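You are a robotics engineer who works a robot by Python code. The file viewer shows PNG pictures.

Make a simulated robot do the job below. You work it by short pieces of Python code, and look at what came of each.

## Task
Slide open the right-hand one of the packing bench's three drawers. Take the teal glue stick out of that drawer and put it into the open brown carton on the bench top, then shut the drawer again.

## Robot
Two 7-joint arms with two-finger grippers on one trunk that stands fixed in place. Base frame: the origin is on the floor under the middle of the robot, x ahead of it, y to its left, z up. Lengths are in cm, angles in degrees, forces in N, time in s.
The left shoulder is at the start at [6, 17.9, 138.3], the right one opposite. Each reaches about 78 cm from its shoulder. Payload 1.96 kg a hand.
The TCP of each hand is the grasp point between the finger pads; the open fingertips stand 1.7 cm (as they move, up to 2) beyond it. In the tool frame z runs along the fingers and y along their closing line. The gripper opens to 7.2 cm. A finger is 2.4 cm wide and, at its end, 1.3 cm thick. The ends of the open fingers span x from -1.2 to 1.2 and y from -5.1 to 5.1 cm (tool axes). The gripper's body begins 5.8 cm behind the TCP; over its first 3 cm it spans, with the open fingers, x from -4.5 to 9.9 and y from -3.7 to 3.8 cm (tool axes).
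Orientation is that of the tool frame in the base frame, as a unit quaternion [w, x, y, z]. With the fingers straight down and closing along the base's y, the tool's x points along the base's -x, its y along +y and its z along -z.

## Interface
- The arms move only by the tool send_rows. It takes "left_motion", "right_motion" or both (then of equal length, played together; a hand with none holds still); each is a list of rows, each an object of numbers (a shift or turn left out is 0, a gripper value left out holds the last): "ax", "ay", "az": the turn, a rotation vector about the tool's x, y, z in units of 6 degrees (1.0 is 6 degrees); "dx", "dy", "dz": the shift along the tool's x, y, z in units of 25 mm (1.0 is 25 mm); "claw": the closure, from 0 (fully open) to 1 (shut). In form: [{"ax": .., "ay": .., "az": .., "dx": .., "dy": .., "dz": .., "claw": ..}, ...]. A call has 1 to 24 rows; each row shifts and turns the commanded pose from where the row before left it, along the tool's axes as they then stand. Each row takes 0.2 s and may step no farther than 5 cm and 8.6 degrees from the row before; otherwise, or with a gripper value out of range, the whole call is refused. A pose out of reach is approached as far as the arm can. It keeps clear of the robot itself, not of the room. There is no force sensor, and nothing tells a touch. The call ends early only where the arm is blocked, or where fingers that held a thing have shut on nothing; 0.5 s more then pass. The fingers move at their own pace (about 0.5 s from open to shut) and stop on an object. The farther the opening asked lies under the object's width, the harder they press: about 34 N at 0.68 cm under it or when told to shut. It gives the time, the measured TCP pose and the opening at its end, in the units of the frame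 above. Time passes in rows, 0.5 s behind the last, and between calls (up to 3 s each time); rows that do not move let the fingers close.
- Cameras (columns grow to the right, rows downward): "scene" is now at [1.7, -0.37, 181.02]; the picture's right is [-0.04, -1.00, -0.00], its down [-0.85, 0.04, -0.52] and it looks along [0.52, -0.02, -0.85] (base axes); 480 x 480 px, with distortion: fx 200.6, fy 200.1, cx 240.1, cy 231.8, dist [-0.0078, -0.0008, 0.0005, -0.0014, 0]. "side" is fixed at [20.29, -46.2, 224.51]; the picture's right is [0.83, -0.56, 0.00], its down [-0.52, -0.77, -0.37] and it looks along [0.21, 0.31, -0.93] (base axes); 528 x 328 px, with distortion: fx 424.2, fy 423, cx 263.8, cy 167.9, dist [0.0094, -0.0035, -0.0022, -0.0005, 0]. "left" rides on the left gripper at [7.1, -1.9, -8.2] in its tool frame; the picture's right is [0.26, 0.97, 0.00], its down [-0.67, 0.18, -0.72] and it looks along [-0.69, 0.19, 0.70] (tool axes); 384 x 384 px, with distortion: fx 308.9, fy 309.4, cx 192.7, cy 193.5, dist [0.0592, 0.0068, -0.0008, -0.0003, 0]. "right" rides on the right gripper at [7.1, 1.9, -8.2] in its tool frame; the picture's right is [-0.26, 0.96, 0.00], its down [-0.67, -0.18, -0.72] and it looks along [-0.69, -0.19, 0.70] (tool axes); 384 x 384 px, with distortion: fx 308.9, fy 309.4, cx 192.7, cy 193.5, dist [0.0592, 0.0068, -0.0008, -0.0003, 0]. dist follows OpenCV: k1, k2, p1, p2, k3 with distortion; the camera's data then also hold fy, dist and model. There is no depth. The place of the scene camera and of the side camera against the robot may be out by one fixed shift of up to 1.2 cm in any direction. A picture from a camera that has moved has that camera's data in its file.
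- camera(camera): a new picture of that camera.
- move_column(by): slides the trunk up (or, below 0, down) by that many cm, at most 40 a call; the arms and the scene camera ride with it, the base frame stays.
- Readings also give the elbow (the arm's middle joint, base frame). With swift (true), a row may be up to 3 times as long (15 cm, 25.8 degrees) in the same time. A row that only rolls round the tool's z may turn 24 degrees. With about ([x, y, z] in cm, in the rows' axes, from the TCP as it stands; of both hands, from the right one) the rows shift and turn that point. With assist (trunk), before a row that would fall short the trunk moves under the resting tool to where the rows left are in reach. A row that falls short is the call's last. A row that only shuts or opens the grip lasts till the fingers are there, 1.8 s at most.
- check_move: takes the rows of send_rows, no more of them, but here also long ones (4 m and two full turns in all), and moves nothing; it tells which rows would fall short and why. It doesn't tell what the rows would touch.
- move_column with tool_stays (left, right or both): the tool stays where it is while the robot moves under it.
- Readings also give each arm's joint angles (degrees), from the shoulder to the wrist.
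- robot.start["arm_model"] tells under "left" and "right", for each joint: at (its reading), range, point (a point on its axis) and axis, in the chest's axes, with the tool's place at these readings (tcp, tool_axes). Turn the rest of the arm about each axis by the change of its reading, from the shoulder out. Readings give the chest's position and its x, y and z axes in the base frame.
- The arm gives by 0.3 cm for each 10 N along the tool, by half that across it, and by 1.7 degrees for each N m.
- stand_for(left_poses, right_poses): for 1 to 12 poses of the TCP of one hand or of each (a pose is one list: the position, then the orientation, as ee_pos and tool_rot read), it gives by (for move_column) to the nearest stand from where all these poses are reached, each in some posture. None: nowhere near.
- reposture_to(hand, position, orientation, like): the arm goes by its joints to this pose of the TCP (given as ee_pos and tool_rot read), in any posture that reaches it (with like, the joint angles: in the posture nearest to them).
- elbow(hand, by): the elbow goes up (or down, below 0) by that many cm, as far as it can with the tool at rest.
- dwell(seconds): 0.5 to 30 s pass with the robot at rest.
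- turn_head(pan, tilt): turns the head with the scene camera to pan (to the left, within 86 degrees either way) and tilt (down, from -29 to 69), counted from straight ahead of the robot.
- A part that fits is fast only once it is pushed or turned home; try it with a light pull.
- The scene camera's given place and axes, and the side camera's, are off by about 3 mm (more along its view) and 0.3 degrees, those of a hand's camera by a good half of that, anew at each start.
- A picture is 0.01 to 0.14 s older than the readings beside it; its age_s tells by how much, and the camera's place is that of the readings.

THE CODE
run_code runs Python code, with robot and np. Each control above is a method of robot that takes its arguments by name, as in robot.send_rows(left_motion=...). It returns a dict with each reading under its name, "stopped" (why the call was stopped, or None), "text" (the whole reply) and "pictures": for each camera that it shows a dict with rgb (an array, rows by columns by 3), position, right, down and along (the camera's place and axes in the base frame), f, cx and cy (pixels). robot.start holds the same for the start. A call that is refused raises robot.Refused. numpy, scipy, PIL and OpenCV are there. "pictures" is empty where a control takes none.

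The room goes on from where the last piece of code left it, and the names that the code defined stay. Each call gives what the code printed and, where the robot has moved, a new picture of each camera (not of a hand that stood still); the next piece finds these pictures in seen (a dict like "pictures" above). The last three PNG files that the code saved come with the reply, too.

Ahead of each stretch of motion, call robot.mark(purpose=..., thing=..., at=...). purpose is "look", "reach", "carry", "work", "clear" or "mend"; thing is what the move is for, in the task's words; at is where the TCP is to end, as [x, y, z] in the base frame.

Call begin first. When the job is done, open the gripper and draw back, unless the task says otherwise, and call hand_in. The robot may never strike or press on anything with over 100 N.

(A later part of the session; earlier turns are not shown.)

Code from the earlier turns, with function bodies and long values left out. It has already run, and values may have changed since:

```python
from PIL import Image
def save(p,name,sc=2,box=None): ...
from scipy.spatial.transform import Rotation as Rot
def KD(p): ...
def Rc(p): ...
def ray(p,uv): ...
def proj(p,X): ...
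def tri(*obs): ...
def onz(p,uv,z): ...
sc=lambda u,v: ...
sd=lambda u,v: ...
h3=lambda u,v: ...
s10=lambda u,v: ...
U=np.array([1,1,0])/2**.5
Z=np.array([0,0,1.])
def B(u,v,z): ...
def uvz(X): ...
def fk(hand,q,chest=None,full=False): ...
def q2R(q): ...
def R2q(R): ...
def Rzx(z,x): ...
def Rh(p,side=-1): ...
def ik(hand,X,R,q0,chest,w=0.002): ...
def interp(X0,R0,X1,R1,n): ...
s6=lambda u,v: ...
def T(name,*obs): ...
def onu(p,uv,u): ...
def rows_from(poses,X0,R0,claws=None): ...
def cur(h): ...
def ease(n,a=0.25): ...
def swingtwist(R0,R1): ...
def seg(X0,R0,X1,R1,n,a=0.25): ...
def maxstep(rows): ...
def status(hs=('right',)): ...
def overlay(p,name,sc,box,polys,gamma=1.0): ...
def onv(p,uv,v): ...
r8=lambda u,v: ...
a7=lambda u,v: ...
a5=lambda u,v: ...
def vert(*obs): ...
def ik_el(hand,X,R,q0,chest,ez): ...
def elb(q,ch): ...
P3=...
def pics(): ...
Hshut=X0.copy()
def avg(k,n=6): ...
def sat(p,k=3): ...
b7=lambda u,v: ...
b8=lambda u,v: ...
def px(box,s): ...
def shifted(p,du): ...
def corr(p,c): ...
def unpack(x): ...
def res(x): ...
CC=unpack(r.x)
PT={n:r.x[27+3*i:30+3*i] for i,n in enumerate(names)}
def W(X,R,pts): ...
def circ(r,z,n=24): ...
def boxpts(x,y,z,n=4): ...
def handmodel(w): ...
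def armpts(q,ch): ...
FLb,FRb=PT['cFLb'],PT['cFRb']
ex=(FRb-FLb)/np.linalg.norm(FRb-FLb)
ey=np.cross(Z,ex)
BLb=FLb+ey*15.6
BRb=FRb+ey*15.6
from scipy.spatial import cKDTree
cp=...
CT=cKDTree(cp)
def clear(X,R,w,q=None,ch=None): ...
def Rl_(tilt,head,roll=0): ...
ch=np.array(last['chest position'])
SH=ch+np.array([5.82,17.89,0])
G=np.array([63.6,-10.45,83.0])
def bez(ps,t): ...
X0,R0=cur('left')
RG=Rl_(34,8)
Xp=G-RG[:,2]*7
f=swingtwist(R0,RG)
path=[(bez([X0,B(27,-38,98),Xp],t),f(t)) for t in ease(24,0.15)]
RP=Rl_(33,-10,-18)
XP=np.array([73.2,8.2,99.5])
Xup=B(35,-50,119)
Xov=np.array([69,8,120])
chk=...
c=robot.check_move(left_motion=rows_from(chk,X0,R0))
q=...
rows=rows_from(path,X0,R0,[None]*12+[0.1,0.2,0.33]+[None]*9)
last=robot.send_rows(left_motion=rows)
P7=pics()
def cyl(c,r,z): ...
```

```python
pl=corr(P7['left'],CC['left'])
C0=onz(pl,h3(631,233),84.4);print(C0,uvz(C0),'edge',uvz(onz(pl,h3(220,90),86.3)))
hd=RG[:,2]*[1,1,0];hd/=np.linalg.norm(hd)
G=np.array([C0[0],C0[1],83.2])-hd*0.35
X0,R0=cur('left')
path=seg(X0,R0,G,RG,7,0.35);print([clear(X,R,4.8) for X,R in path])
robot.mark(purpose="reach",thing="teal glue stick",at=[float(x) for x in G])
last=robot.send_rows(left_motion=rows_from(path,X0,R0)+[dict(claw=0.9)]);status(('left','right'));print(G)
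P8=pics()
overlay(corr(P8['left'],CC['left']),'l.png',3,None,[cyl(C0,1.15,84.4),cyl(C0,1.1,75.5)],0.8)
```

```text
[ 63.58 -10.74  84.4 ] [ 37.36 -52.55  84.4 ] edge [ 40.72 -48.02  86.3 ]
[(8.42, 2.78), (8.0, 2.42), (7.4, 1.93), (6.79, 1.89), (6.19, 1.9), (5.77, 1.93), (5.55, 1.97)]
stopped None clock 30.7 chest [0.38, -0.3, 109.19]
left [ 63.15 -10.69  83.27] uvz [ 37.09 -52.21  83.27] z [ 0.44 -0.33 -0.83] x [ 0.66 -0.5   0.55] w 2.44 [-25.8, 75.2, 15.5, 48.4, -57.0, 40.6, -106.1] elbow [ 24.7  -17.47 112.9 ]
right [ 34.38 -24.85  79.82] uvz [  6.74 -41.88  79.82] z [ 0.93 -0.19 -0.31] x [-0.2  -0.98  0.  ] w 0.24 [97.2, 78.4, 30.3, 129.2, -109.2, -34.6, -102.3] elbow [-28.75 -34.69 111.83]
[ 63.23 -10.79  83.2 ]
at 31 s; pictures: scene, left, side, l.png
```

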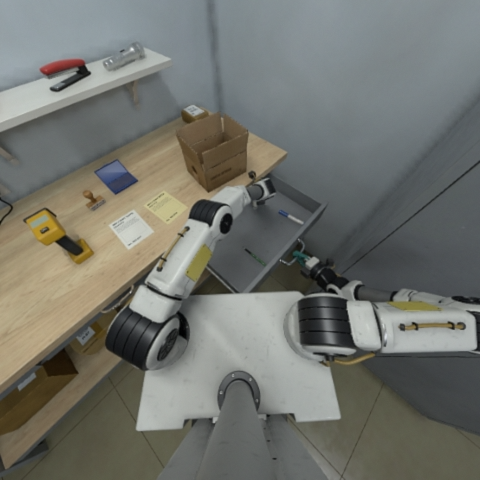

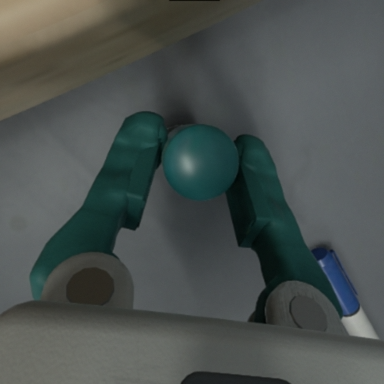

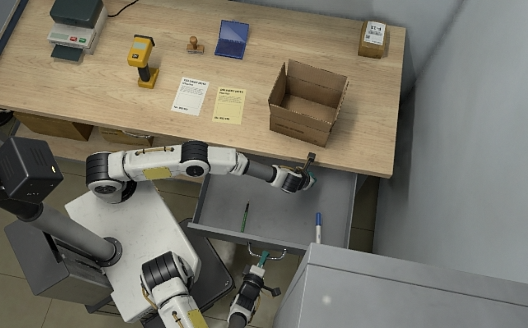

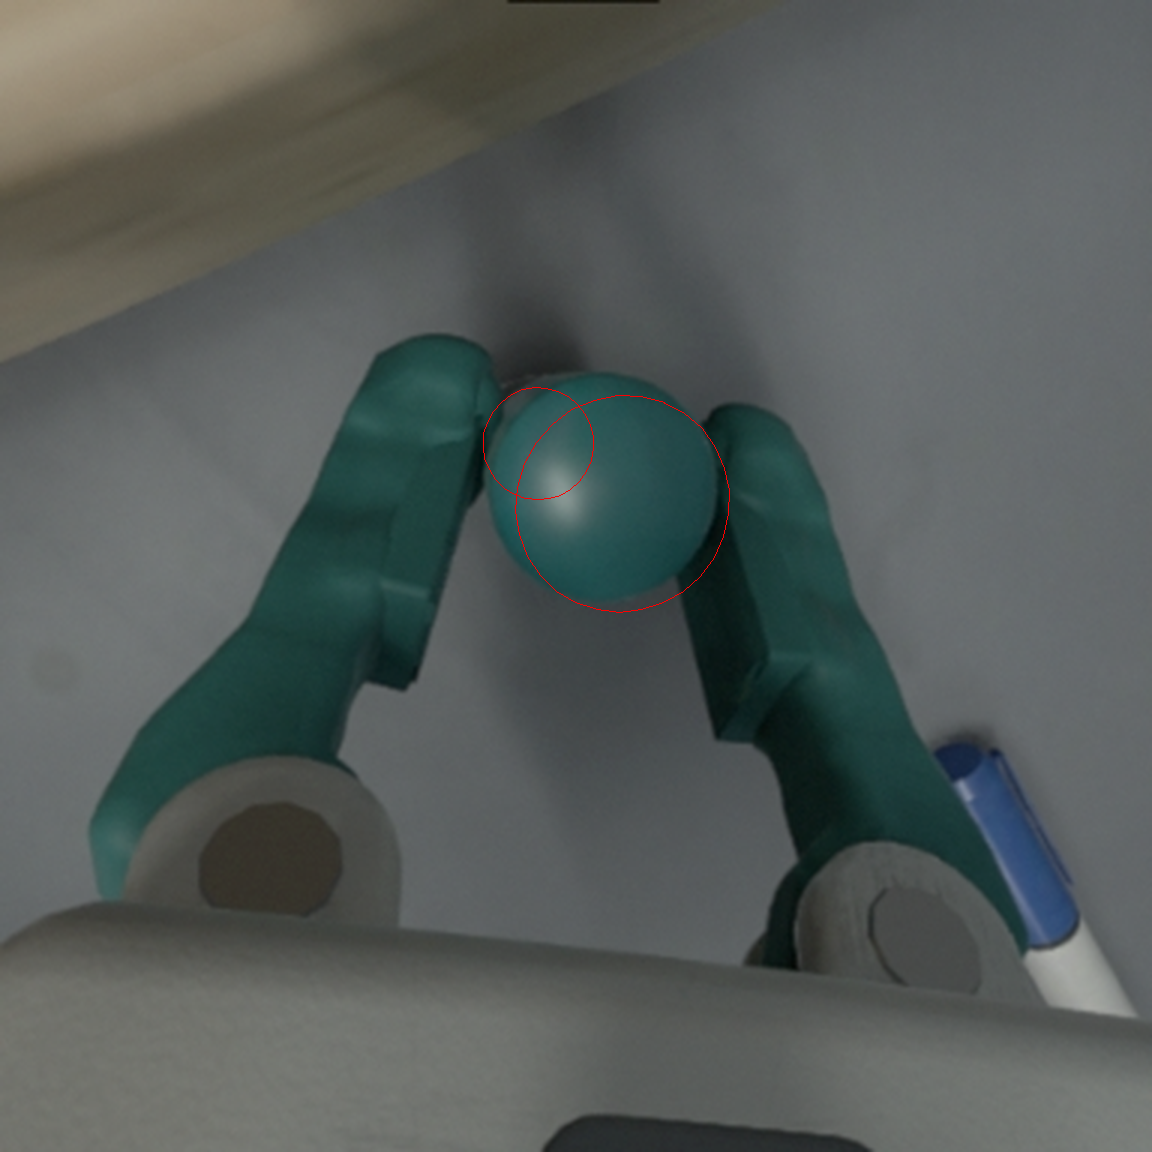

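```python
from scipy.interpolate import PchipInterpolator
X0,R0=cur('left');GZ=X0[2]
STK=np.array([(*(R0.T@(np.array([C0[0],C0[1],z])-X0)),1.25) for z in np.linspace(76,84,9)])
_hm=handmodel;HOLD=True
def handmodel(w): return np.r_[_hm(w),STK] if HOLD else _hm(w)
def spline(way,n,a=0.2):
    way=np.array(way,float);s=np.r_[0,np.cumsum(np.linalg.norm(np.diff(way[:,:3],axis=0),axis=1))]
    f=PchipInterpolator(s/s[-1],way);return [(f(t)[:3],Rl_(*f(t)[3:])) for t in ease(n,a)]
way=[(*X0,34,8,0),(*B(35.8,-51.5,93),35,7,0),(*B(35.8,-50.5,108),42,4,-2),(*B(39.5,-48,119),50,0,-6),(*B(47,-45.5,121.5),52,-5,-9),(70.8,8.2,119,48,-9,-10)]
path=spline(way,23)
q=np.array(last['left_joint angles']);ch=np.array(last['chest position'])
for i,(X,R) in enumerate(path):
    q,e=ik('left',X,R,q,ch,0.01)
    if i%2==0: print(i,uvz(X),q.round(0),round(e,2),clear(X,R,2.4,q,ch))
rows=rows_from(path,X0,R0);print(maxstep(rows))
c=robot.check_move(left_motion=rows);print(c['text'])
mc=min(min(clear(X,R,2.4)) for X,R in path);print(mc)
if 'every row' in c['text'] and mc>1.5:
    robot.mark(purpose="carry",thing="teal glue stick",at=[73.0,8.2,99.5])
    last=robot.send_rows(left_motion=rows);status(('left','right'))
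    P9=pics()
    rim=[np.linspace(PT[a],PT[b],10) for a,b in[('FLf','FRf'),('FLl','BLl'),('BLb','BRb')]]+[np.linspace(a,b,10) for a,b in[(FLb,FRb),(FLb,BLb),(BLb,BRb),(BRb,FRb)]]
    overlay(corr(P9['left'],CC['left']),'l.png',3,None,rim,0.8)
    overlay(corr(P9['side'],CC['side']),'s.png',8,(230,40,370,160),[],0.8)
```

```text
0 [ 36.95 -52.15  84.06] [ -26.   75.   16.   49.  -57.   41. -106.] 0.0 (5.71, 2.1)
2 [ 36.44 -51.91  87.1 ] [ -25.   69.   16.   54.  -57.   42. -106.] 0.0 (6.28, 1.64)
4 [ 35.86 -51.55  92.08] [ -25.   61.   17.   60.  -56.   44. -107.] 0.0 (6.64, 2.49)
6 [ 35.62 -51.21  97.7 ] [ -24.   54.   19.   63.  -54.   46. -109.] 0.0 (6.48, 3.54)
8 [ 35.61 -50.82 103.36] [ -23.   47.   20.   65.  -54.   48. -111.] 0.0 (8.63, 6.41)
10 [ 35.88 -50.43 108.87] [ -22.   41.   21.   66.  -53.   50. -113.] 0.0 (7.66, 11.18)
12 [ 37.25 -49.45 114.85] [ -19.   35.   22.   66.  -52.   50. -117.] 0.0 (6.56, 16.78)
14 [ 39.62 -47.93 119.11] [ -15.   30.   23.   68.  -50.   47. -121.] 0.0 (4.63, 21.03)
16 [ 44.56 -46.15 121.2 ] [  -5.   29.   26.   68.  -43.   42. -131.] 0.0 (3.37, 23.22)
18 [ 49.93 -44.89 121.24] [   4.   32.   31.   63.  -37.   40. -144.] 0.01 (4.79, 23.25)
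20 [ 53.81 -44.4  120.04] [   7.   39.   34.   55.  -33.   43. -153.] 0.01 (6.88, 21.97)
22 [ 55.86 -44.26 119.  ] [   8.   44.   35.   49.  -32.   46. -158.] 0.0 (7.34, 20.87)
(np.float64(3.162079552402755), np.float64(2.3318550614329125))
every row is in reach
1.64
stopped None clock 35.8 chest [0.48, -0.28, 109.11]
left [ 70.71   8.15 118.98] uvz [ 55.76 -44.24 118.98] z [ 0.44 -0.6  -0.67] x [ 0.52 -0.43  0.73] w 2.44 [7.8, 41.6, 32.7, 51.3, -29.7, 44.0, -158.3] elbow [ 31.84  -5.28 127.53]
right [ 34.3  -25.07  79.83] uvz [  6.53 -41.98  79.83] z [ 0.93 -0.19 -0.31] x [-0.2  -0.98  0.  ] w 0.24 [97.1, 78.3, 30.2, 129.0, -109.4, -34.8, -102.1] elbow [-28.54 -34.97 111.64]
at 36 s; pictures: scene, left, side, l.png, s.png
```

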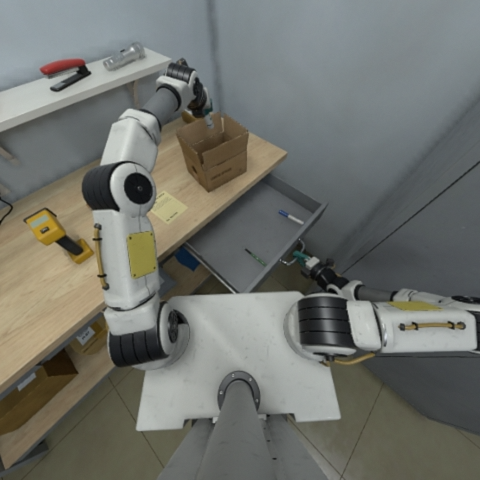

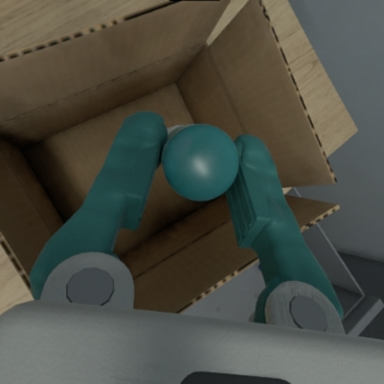

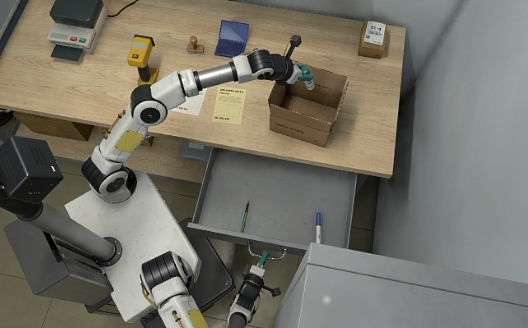

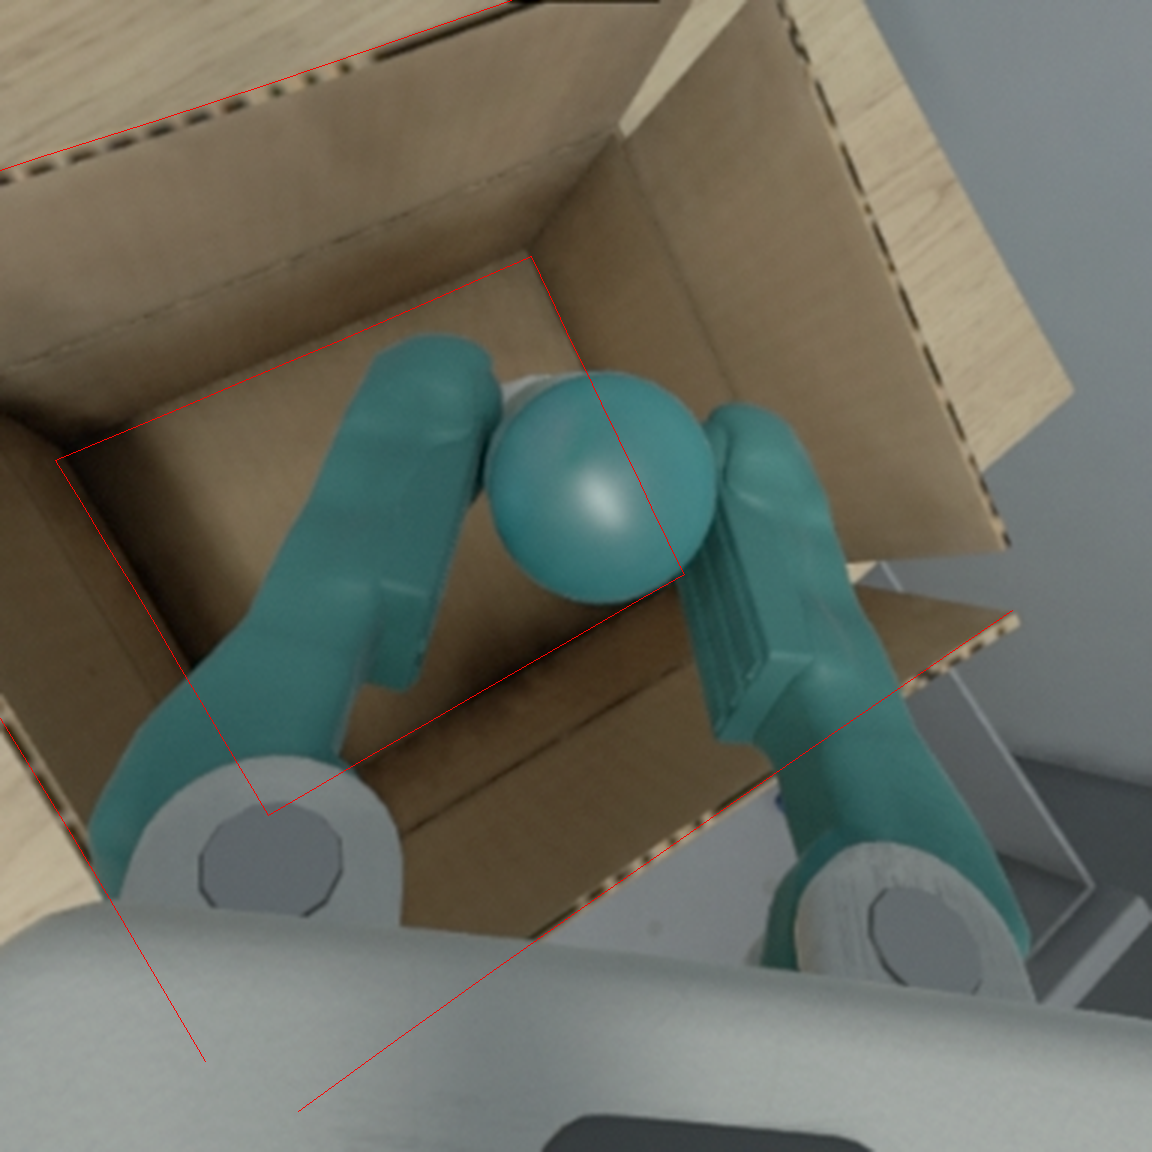

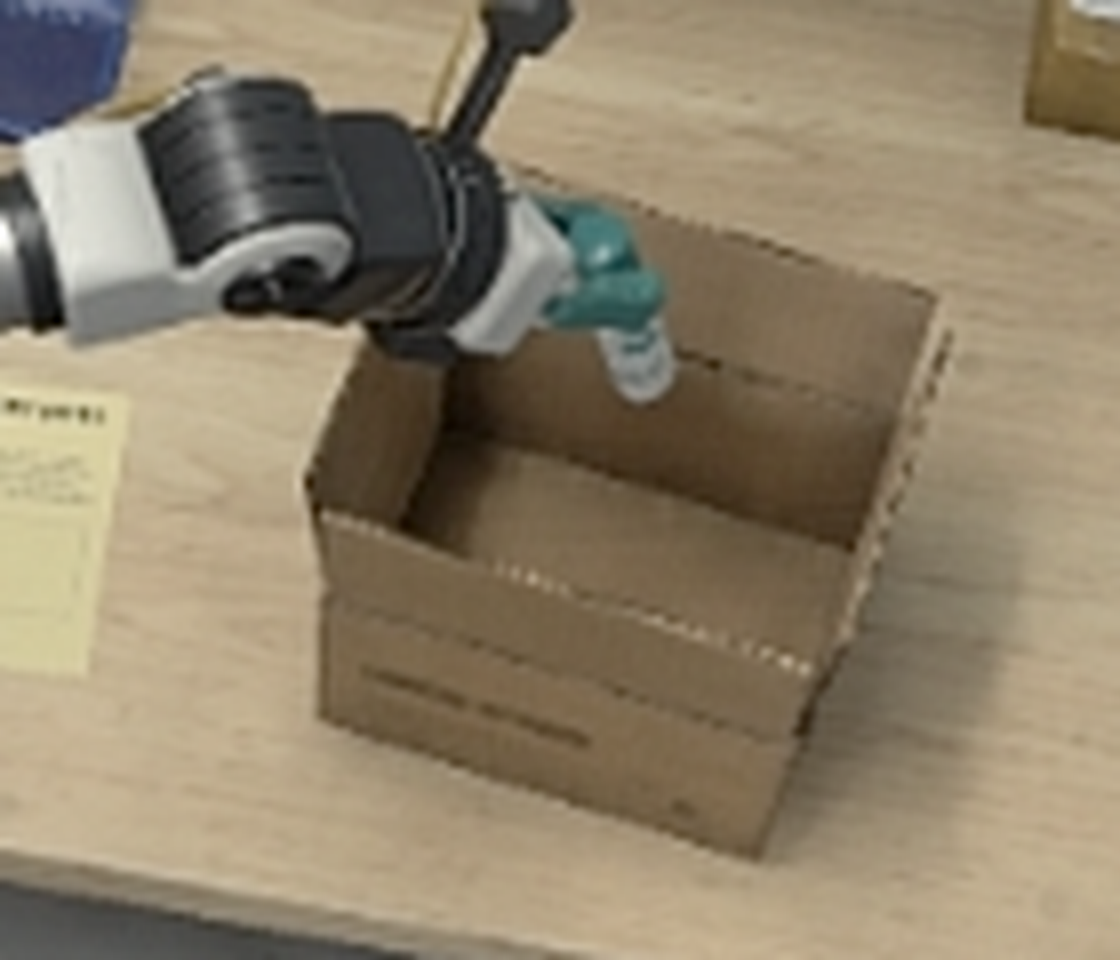

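```python
def armpts(q,ch):
    _,_,p,a=fk('left',q,ch,True);m=[]
    e1=np.cross(a[5],a[4]);e1/=np.linalg.norm(e1)
    for t in np.linspace(-4.0,4.0,9):
        m+=[(*(p[5]+a[5]*t+2.9*(e1*np.cos(b)+a[4]*np.sin(b))),0) for b in np.linspace(0,6.28,14)]
        m+=[(*(p[5]+a[5]*t+e1*h+a[4]*s),0) for h in(-2.9,2.9) for s in np.linspace(0,6.8,8)]
    m+=[(*(p[5]+a[4]*s),r_) for s,r_ in[(8,3.0),(11,3),(14,3),(18,5),(22,5.5),(26,5.5)]]+[(*p[3],6.3)]
    return np.array(m)
X0,R0=cur('left');q0=np.array(last['left_joint angles'])
ch=np.array(last['chest position']);ch=ch+X0-fk('left',q0,ch)[0];print(ch);SH=ch+np.array([5.82,17.89,0])
cands=[]
for reach in(57.6,58.1):
 for tilt in(29,31,33):
  for zt in(98.4,):
    best=(-9,)
    for head in(-14,-8,-2,4):
      for az in(-9,-8.2,-7.4,-6.6):
        R=Rl_(tilt,head,-4);wz=zt-R[2,2]*18.8;rr=np.sqrt(reach**2-(wz-SH[2])**2)
        Wp=np.array([SH[0]+rr*np.cos(np.radians(az)),SH[1]+rr*np.sin(np.radians(az)),wz]);X=Wp+R[:,2]*18.8
        q,e=ik('left',X,R,q0+[0,20,0,-15,0,0,0],ch)
        c=clear(X,R,4.5,q,ch)[0]
        if c>best[0] and e<.15: best=(c,head,az,X,q.round(0),R)
    print('place',reach,tilt,zt,best[:5])
    if best[0]>-9:
        cands.append(best)
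        print('    ',robot.check_move(left_motion=rows_from(interp(X0,R0,best[3],best[5],8),X0,R0))['text'])
```

```text
[  0.67  -0.38 108.86]
place 57.6 29 98.4 (1.1, 4, -8.2, array([72.28,  9.98, 98.4 ]), array([   0.,   66.,   26.,   36.,  -35.,   53., -153.]))
     every row is in reach
place 57.6 31 98.4 (1.19, -14, -7.4, array([72.73,  7.79, 98.4 ]), array([   6.,   70.,   46.,   36.,  -46.,   52., -170.]))
     every row is in reach
place 57.6 33 98.4 (0.95, -14, -7.4, array([73.3 ,  7.65, 98.4 ]), array([   6.,   71.,   45.,   36.,  -46.,   50., -170.]))
     every row is in reach
place 58.1 29 98.4 (1.31, -2, -8.2, array([72.8 ,  8.95, 98.4 ]), array([  -3.,   69.,   20.,   31.,  -25.,   54., -163.]))
     every row is in reach
place 58.1 31 98.4 (1.35, -8, -7.4, array([73.42,  8.72, 98.4 ]), array([   1.,   70.,   31.,   30.,  -33.,   52., -168.]))
     every row is in reach
place 58.1 33 98.4 (0.98, -8, -7.4, array([74.  ,  8.64, 98.4 ]), array([   1.,   71.,   31.,   30.,  -33.,   50., -168.]))
     every row is in reach
at 36 s; pictures: scene, side
```

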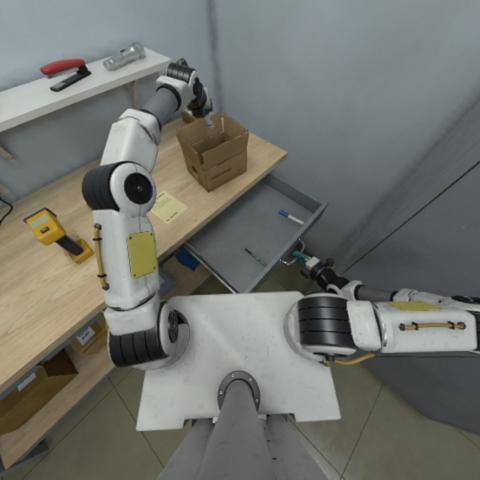

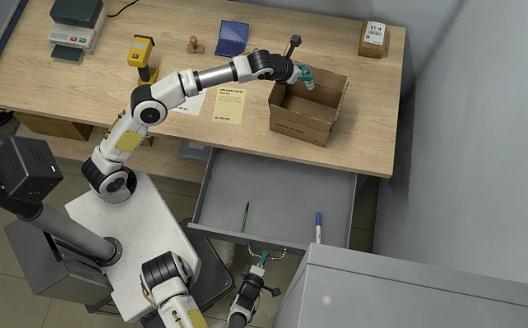

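```python
RP=Rl_(31.5,-4,-3);zt=98.3;wz=zt-RP[2,2]*18.8;rr=np.sqrt(58.0**2-(wz-SH[2])**2);az=np.radians(-7.8)
XP=np.array([SH[0]+rr*np.cos(az),SH[1]+rr*np.sin(az),wz])+RP[:,2]*18.8;print(XP)
w=np.r_[0.4,0.8,np.ones(7),np.linspace(0.9,0.15,8)];ts=np.cumsum(w)/w.sum()
f=swingtwist(R0,RP)
path=[(bez([X0,np.array([73.2,8.6,109]),XP],t),f(t)) for t in ts]
q=q0;cs=[]
for i,(X,R) in enumerate(path):
    q,e=ik('left',X,R,q,ch,0.01);cs.append(clear(X,R,2.4,q,ch)[0])
    if i%2==0: print(i,X,q.round(0),round(e,2),cs[-1])
rows=rows_from(path,X0,R0);print(maxstep(rows))
c=robot.check_move(left_motion=rows);print(c['text'])
down=[(X0,R0)]+path
if 'every row' in c['text'] and min(cs)>0.9:
    robot.mark(purpose="carry",thing="teal glue stick",at=[float(x) for x in XP])
    last=robot.send_rows(left_motion=rows);status(('left','right'))
    P10=pics()
    overlay(corr(P10['left'],CC['left']),'l.png',3,None,rim[3:],0.7)
    overlay(corr(P10['side'],CC['side']),'s.png',8,(230,40,370,160),[],0.8)
    overlay(corr(P10['scene'],CC['scene']),'sc.png',10,(160,100,260,200),[],0.8)
```

```text
[73.49  8.99 98.3 ]
0 [ 70.87   8.18 118.34] [   7.   43.   32.   50.  -30.   45. -159.] 0.0 7.15
2 [ 71.52   8.31 115.42] [   6.   46.   32.   49.  -31.   45. -159.] 0.0 6.26
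4 [ 72.14   8.45 112.14] [   5.   50.   31.   47.  -31.   46. -159.] 0.0 4.31
6 [ 72.65   8.59 108.82] [   4.   54.   30.   45.  -32.   47. -160.] 0.0 2.8
8 [ 73.04   8.72 105.47] [   3.   58.   29.   42.  -33.   48. -161.] 0.0 1.82
10 [ 73.28   8.83 102.6 ] [   2.   62.   29.   39.  -33.   49. -162.] 0.0 1.82
12 [ 73.41   8.91 100.44] [   1.   66.   28.   36.  -33.   50. -163.] 0.0 1.72
14 [73.47  8.97 99.  ] [   1.   68.   28.   33.  -33.   51. -163.] 0.0 1.51
16 [73.49  8.99 98.3 ] [   0.   69.   28.   32.  -33.   51. -164.] 0.0 0.97
(np.float64(1.6928789762181884), np.float64(1.3894800755712065))
every row is in reach
stopped None clock 39.5 chest [0.28, -0.34, 109.28]
left [73.57  9.06 99.12] uvz [ 58.43 -45.62  99.12] z [ 0.35 -0.4  -0.84] x [ 0.59 -0.6   0.54] w 2.44 [0.0, 69.0, 27.6, 31.4, -32.7, 50.9, -163.8] elbow [ 34.4  -11.77 116.02]
right [ 34.29 -25.07  79.83] uvz [  6.52 -41.97  79.83] z [ 0.93 -0.19 -0.31] x [-0.2  -0.98  0.  ] w 0.24 [97.0, 78.5, 30.3, 128.9, -109.1, -34.5, -102.3] elbow [-28.69 -34.88 111.94]
at 39 s; pictures: scene, left, side, l.png, s.png, sc.png
```

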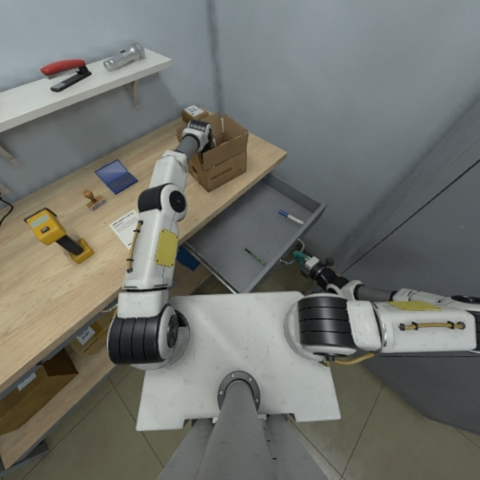

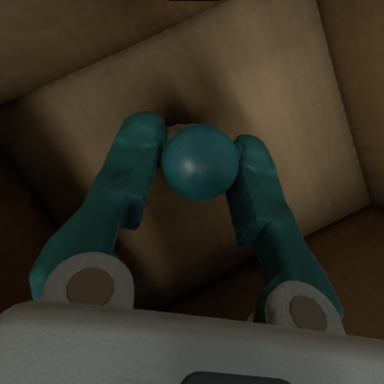

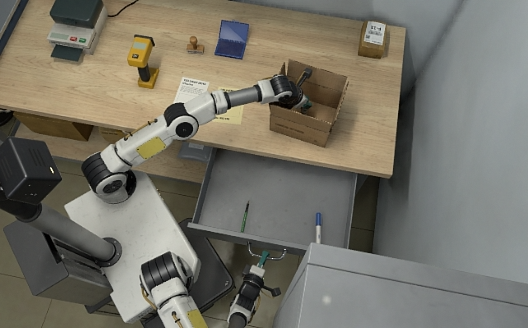

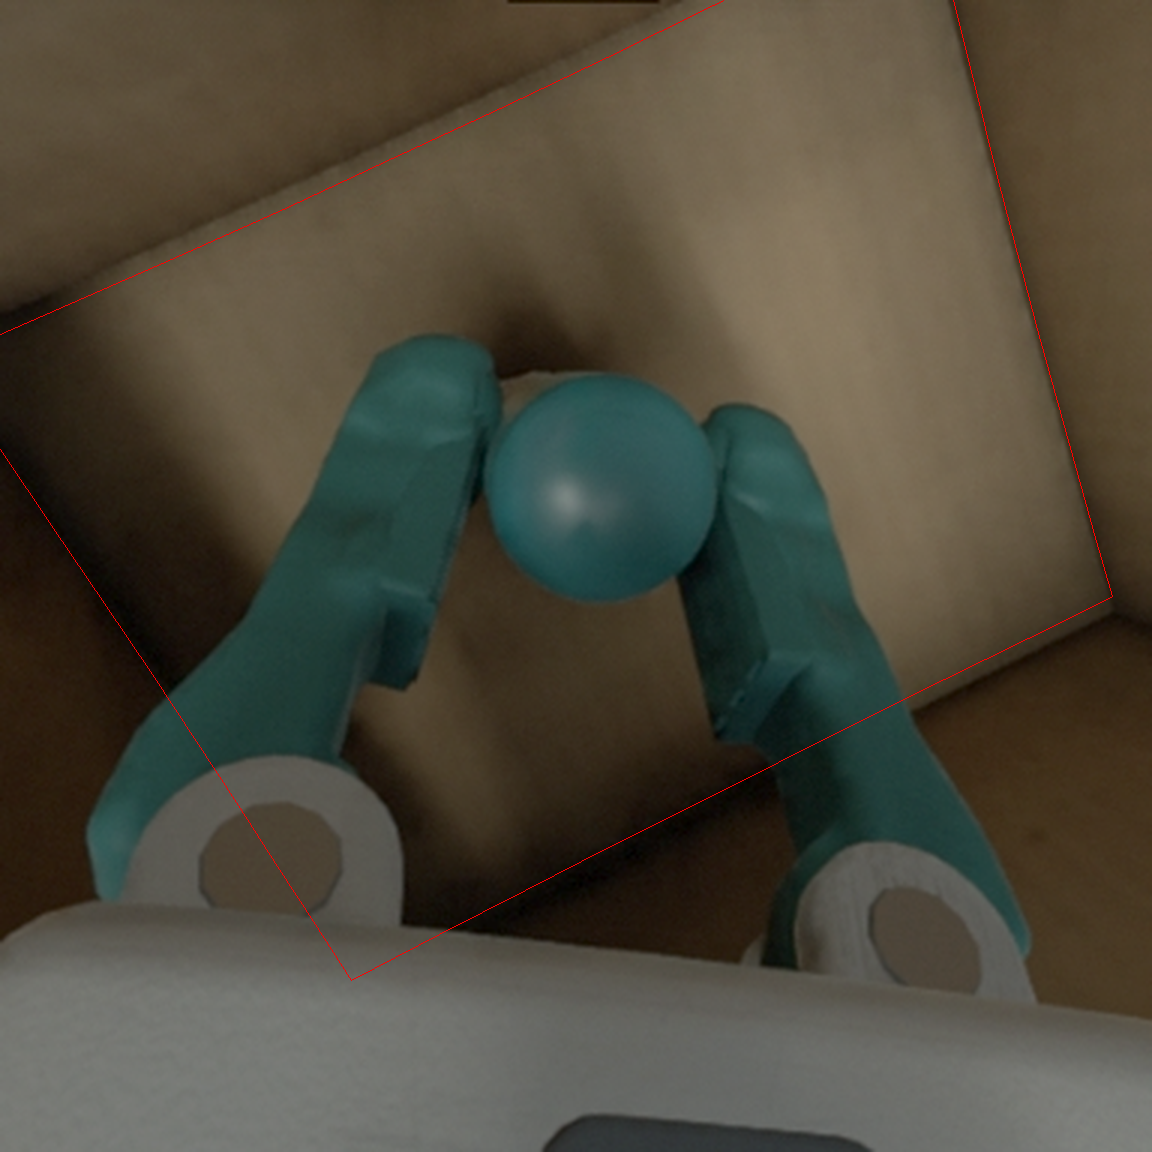

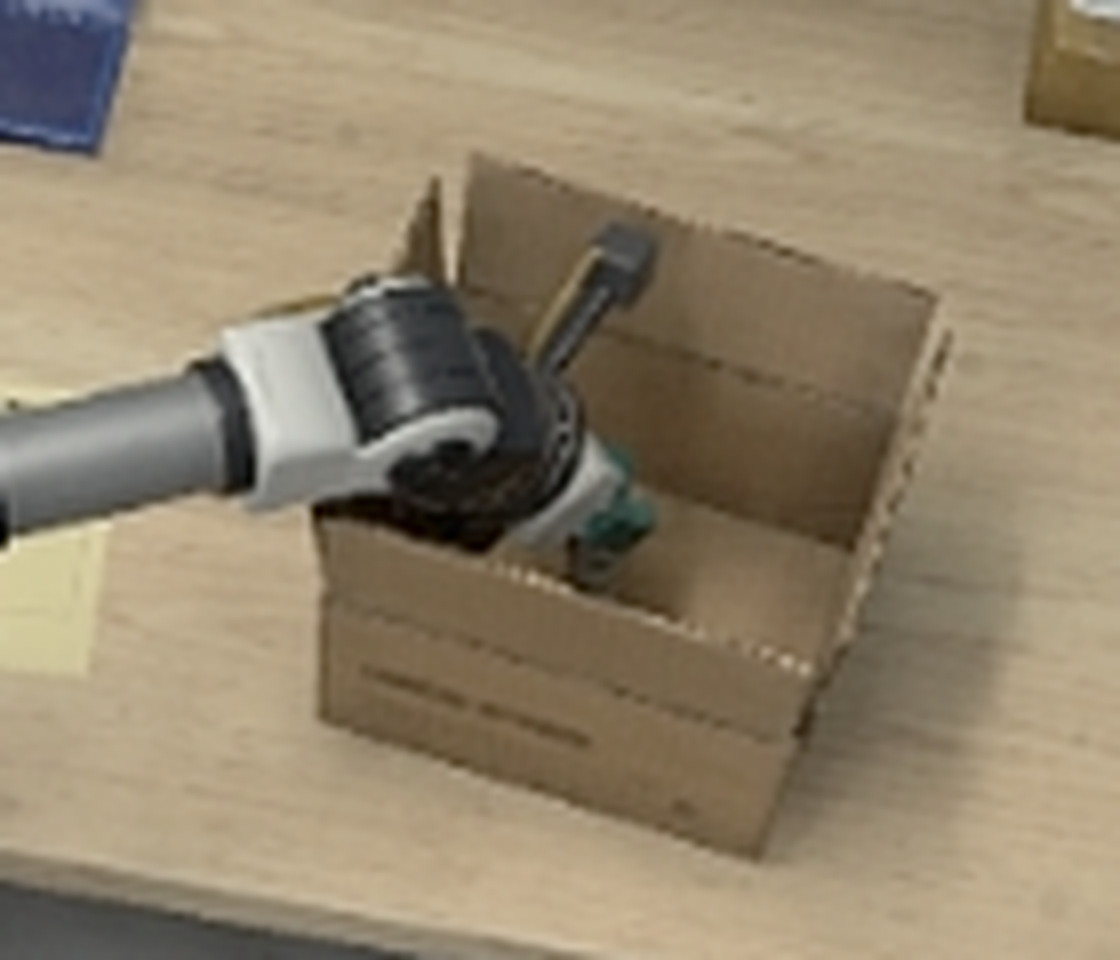

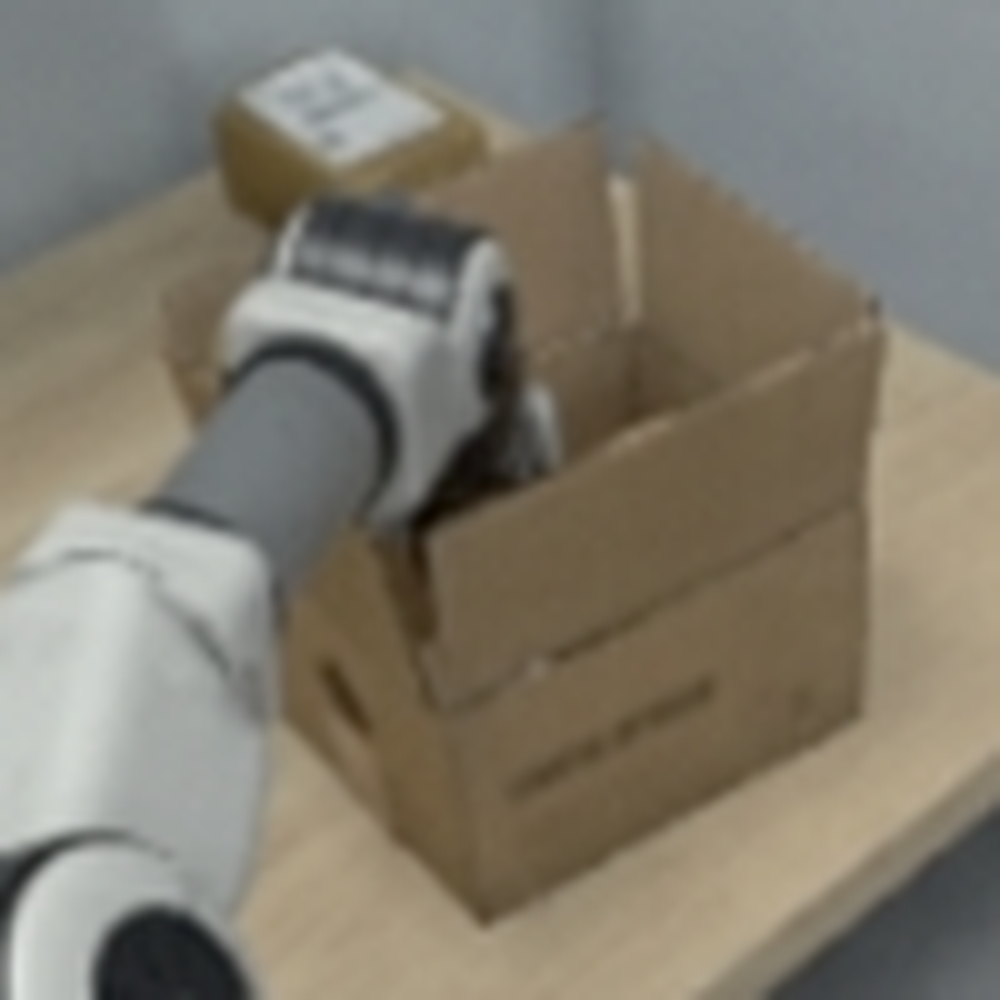

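```python
pa=corr(P9['left'],CC['left']);pb=corr(P10['left'],CC['left'])
for z in(90,90.5,91,91.5):
    g=lambda p,uv,e:round(float((onz(p,h3(*uv),z)-FLb)@e),2)
    print(z,'back',g(pa,(300,348),ey),g(pb,(350,155),ey),'front',g(pa,(470,700),ey),g(pb,(1020,656),ey),'right',g(pa,(560,318),ex),g(pb,(1030,310),ex))
# drawer floor from the marker (two hand views)
p7=corr(P7['left'],CC['left']);p8=corr(P8['left'],CC['left'])
T('marker',(p7,h3(975,708)),(p8,h3(1052,934)))
T('stain',(p7,h3(175,470)),(p8,h3(52,668)))
X,R=cur('left');q=np.array(last['left_joint angles']);c_=np.array(last['chest position']);c_=c_+X-fk('left',q,c_)[0]
print(clear(X,R,2.4,q,c_),'stick tilt',np.degrees(np.arccos((R@(STK[-1,:3]-STK[0,:3]))[2]/8)))
```

```text
90 back 15.91 15.95 front -0.1 -0.38 right 20.57 20.54
90.5 back 15.81 15.86 front 0.01 -0.06 right 20.36 20.23
91 back 15.72 15.78 front 0.11 0.27 right 20.15 19.9
91.5 back 15.62 15.69 front 0.22 0.6 right 19.95 19.59
marker [ 57.14 -25.66  76.25] [ 22.26 -58.55  76.25] [0.01, 0.01]
stain [56.09 -3.35 74.84] [ 37.29 -42.03  74.84] [0.04, 0.04]
(1.55, 0.6) stick tilt 2.131041861787824
at 39 s; pictures: none, as the robot has not moved
```

```python
HOLD=False
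X0,R0=cur('left');X1=np.array([70.0,8.4,117.5]);R1=Rl_(46,-8,-9)
f=swingtwist(R0,R1);Xs=X0+Z*0.3
path=[(bez([Xs,np.array([73.6,8.8,109]),X1],t),f(t)) for t in ease(11,0.35)]
cs=[clear(X,R,4.6)[0] for X,R in path];print(cs)
rows=rows_from([(Xs,R0)],X0,R0,[0.38])+[dict(claw=0.38),dict(claw=0.38)]+rows_from(path,Xs,R0);print(maxstep(rows[3:]))
c=robot.check_move(left_motion=rows);print(c['text'])
if 'every row' in c['text'] and min(cs)>1:
    robot.mark(purpose="clear",thing="teal glue stick",at=[float(x) for x in X1])
    last=robot.send_rows(left_motion=rows);status(('left','right'))
    P11=pics()
    overlay(corr(P11['left'],CC['left']),'l.png',3,None,rim,0.7)
    overlay(corr(P11['side'],CC['side']),'s.png',8,(230,40,370,160),[],0.8)
```

```text
[1.72, 1.79, 1.88, 1.97, 2.56, 3.24, 4.29, 5.75, 7.01, 7.82, 8.19]
(np.float64(2.341291371315674), np.float64(1.7719258715728676))
every row is in reach
stopped None clock 43.3 chest [0.47, -0.28, 109.13]
left [ 70.2    8.43 116.61] uvz [ 55.6  -43.68 116.61] z [ 0.42 -0.56 -0.71] x [ 0.55 -0.46  0.69] w 4.48 [7.6, 41.7, 31.2, 53.5, -28.8, 44.9, -158.1] elbow [ 31.8   -5.15 127.47]
right [ 34.3  -25.07  79.83] uvz [  6.53 -41.98  79.83] z [ 0.93 -0.19 -0.31] x [-0.2  -0.98  0.  ] w 0.24 [97.1, 78.3, 30.2, 129.1, -109.3, -34.7, -102.2] elbow [-28.87 -34.81 111.69]
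at 43 s; pictures: scene, left, side, l.png, s.png
```

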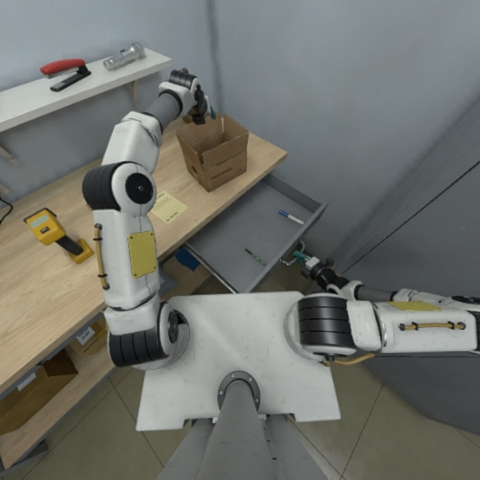

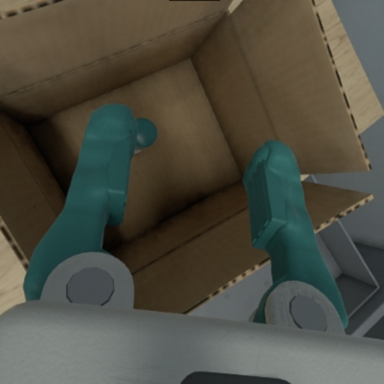

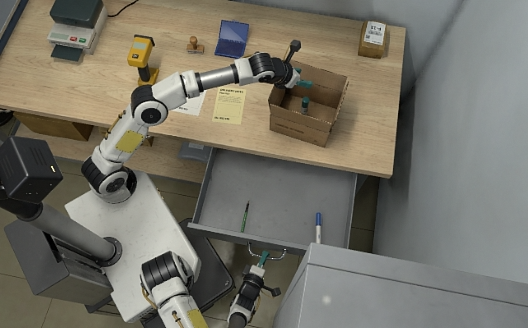

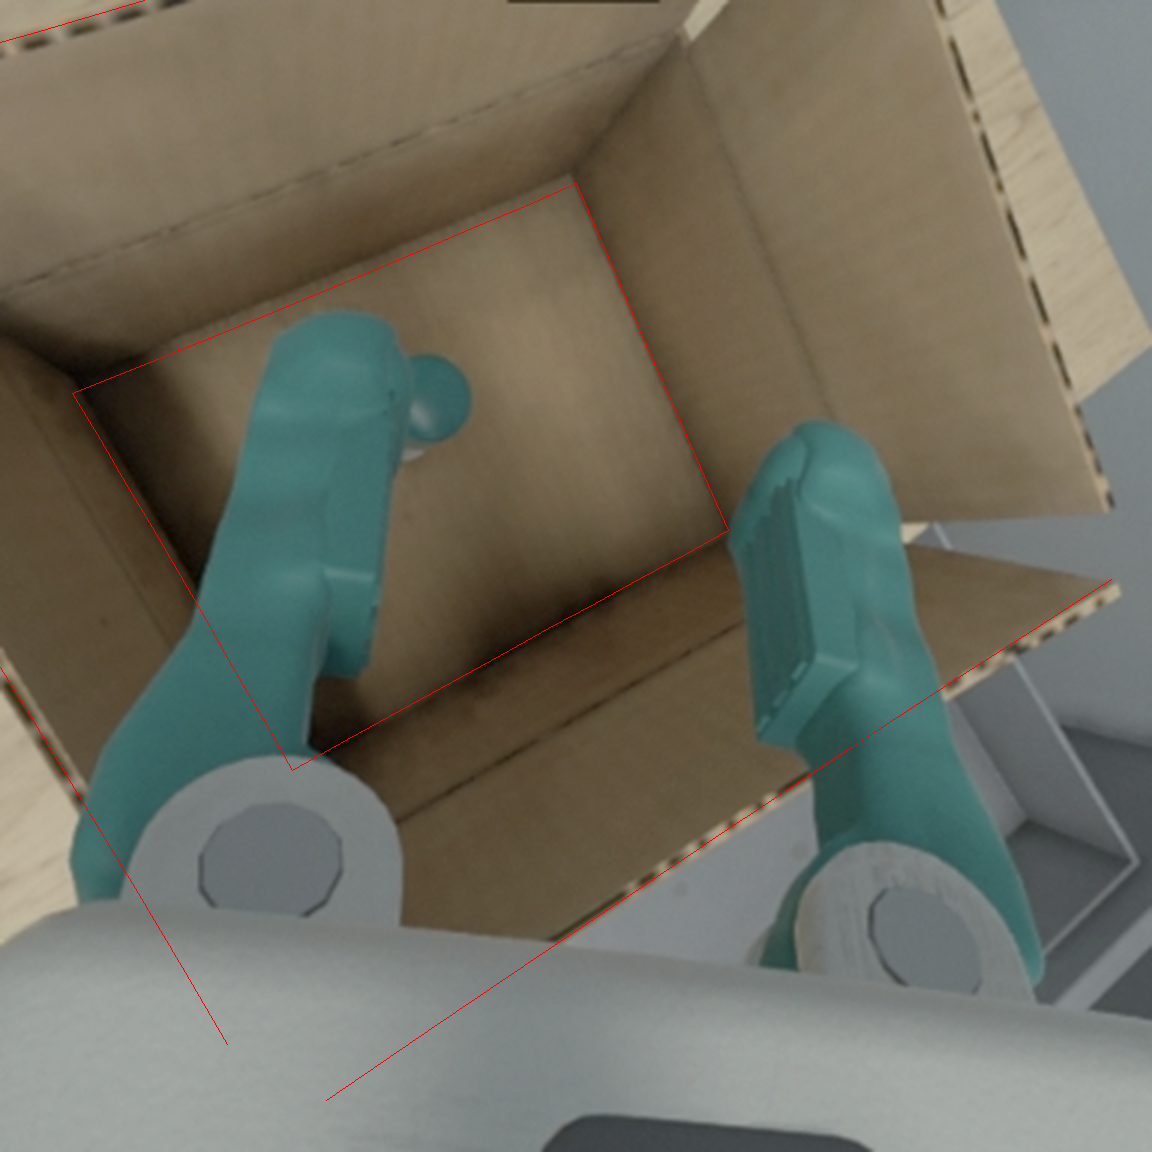

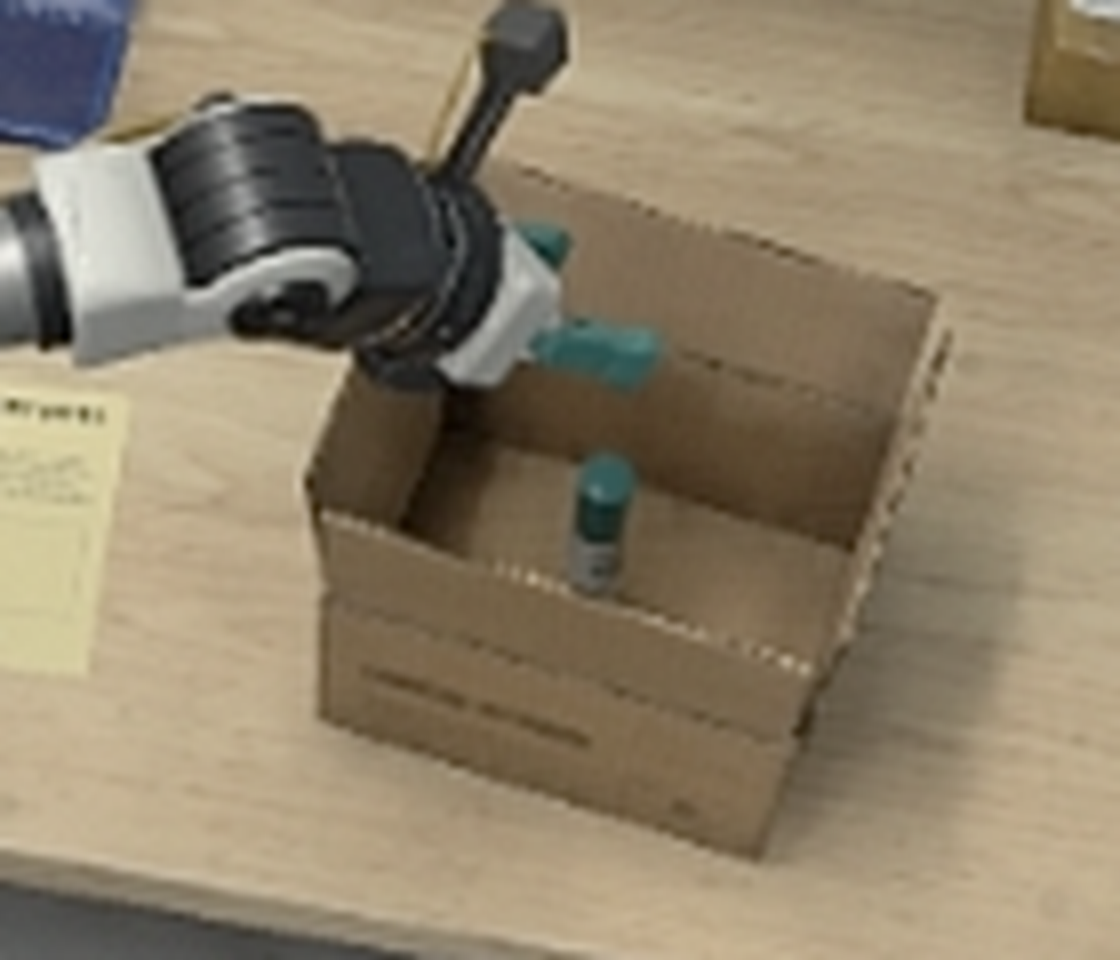

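```python
Xr,Rr=cur('right');Xl,Rl=cur('left')
w=np.r_[0.25,0.5,0.75,np.ones(13),np.linspace(0.9,0.12,8)];ts=np.cumsum(w)/w.sum()
X1=Xr+U*35.9
rr=rows_from([(Xr+(X1-Xr)*t,Rr) for t in ts],Xr,Rr);print(len(rr),maxstep(rr))
lp=seg(Xl,Rl,np.array([52,12,120.]),Rl,14,0.3);print(min(clear(X,R,7.2)[0] for X,R in lp))
lr=rows_from(lp,Xl,Rl,[None]*3+[0.25,0.12,0.0]+[None]*8)+[dict(dx=0.0)]*10
c=robot.check_move(left_motion=lr,right_motion=rr);print(c['text'])
if 'every row' in c['text']:
    robot.mark(purpose="work",thing="right-hand drawer",at=[float(x) for x in X1])
    last=robot.send_rows(left_motion=lr,right_motion=rr);status(('left','right'));print('shut was',uvz(Hshut))
    P12=pics()
    a=np.hstack([np.asarray(P3['right']['rgb']),np.asarray(P12['right']['rgb'])])
    Image.fromarray((255*(a/255.)**0.6).astype(np.uint8)).resize((1536,768),Image.LANCZOS).save('cmp.png')
```

```text
24 (np.float64(1.9321851453175498), np.float64(0.0))
5.78
every row is in reach
stopped None clock 49.6 chest [0.54, -0.07, 109.17]
left [ 51.96  12.02 120.03] uvz [ 45.24 -28.24 120.03] z [ 0.42 -0.57 -0.71] x [ 0.55 -0.46  0.7 ] w 7.17 [91.7, 20.2, 112.0, 107.0, -37.5, 38.7, -144.2] elbow [ 24.74  11.8  135.08]
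right [59.73  0.4  79.79] uvz [ 42.52 -41.95  79.79] z [ 0.93 -0.2  -0.31] x [-0.21 -0.98  0.  ] w 0.2 [36.0, 99.6, 57.6, 91.7, -32.9, -29.6, -147.4] elbow [ -1.65 -42.57 102.69]
shut was [ 42.38 -41.99  79.9 ]
at 50 s; pictures: scene, right, left, side, cmp.png
```

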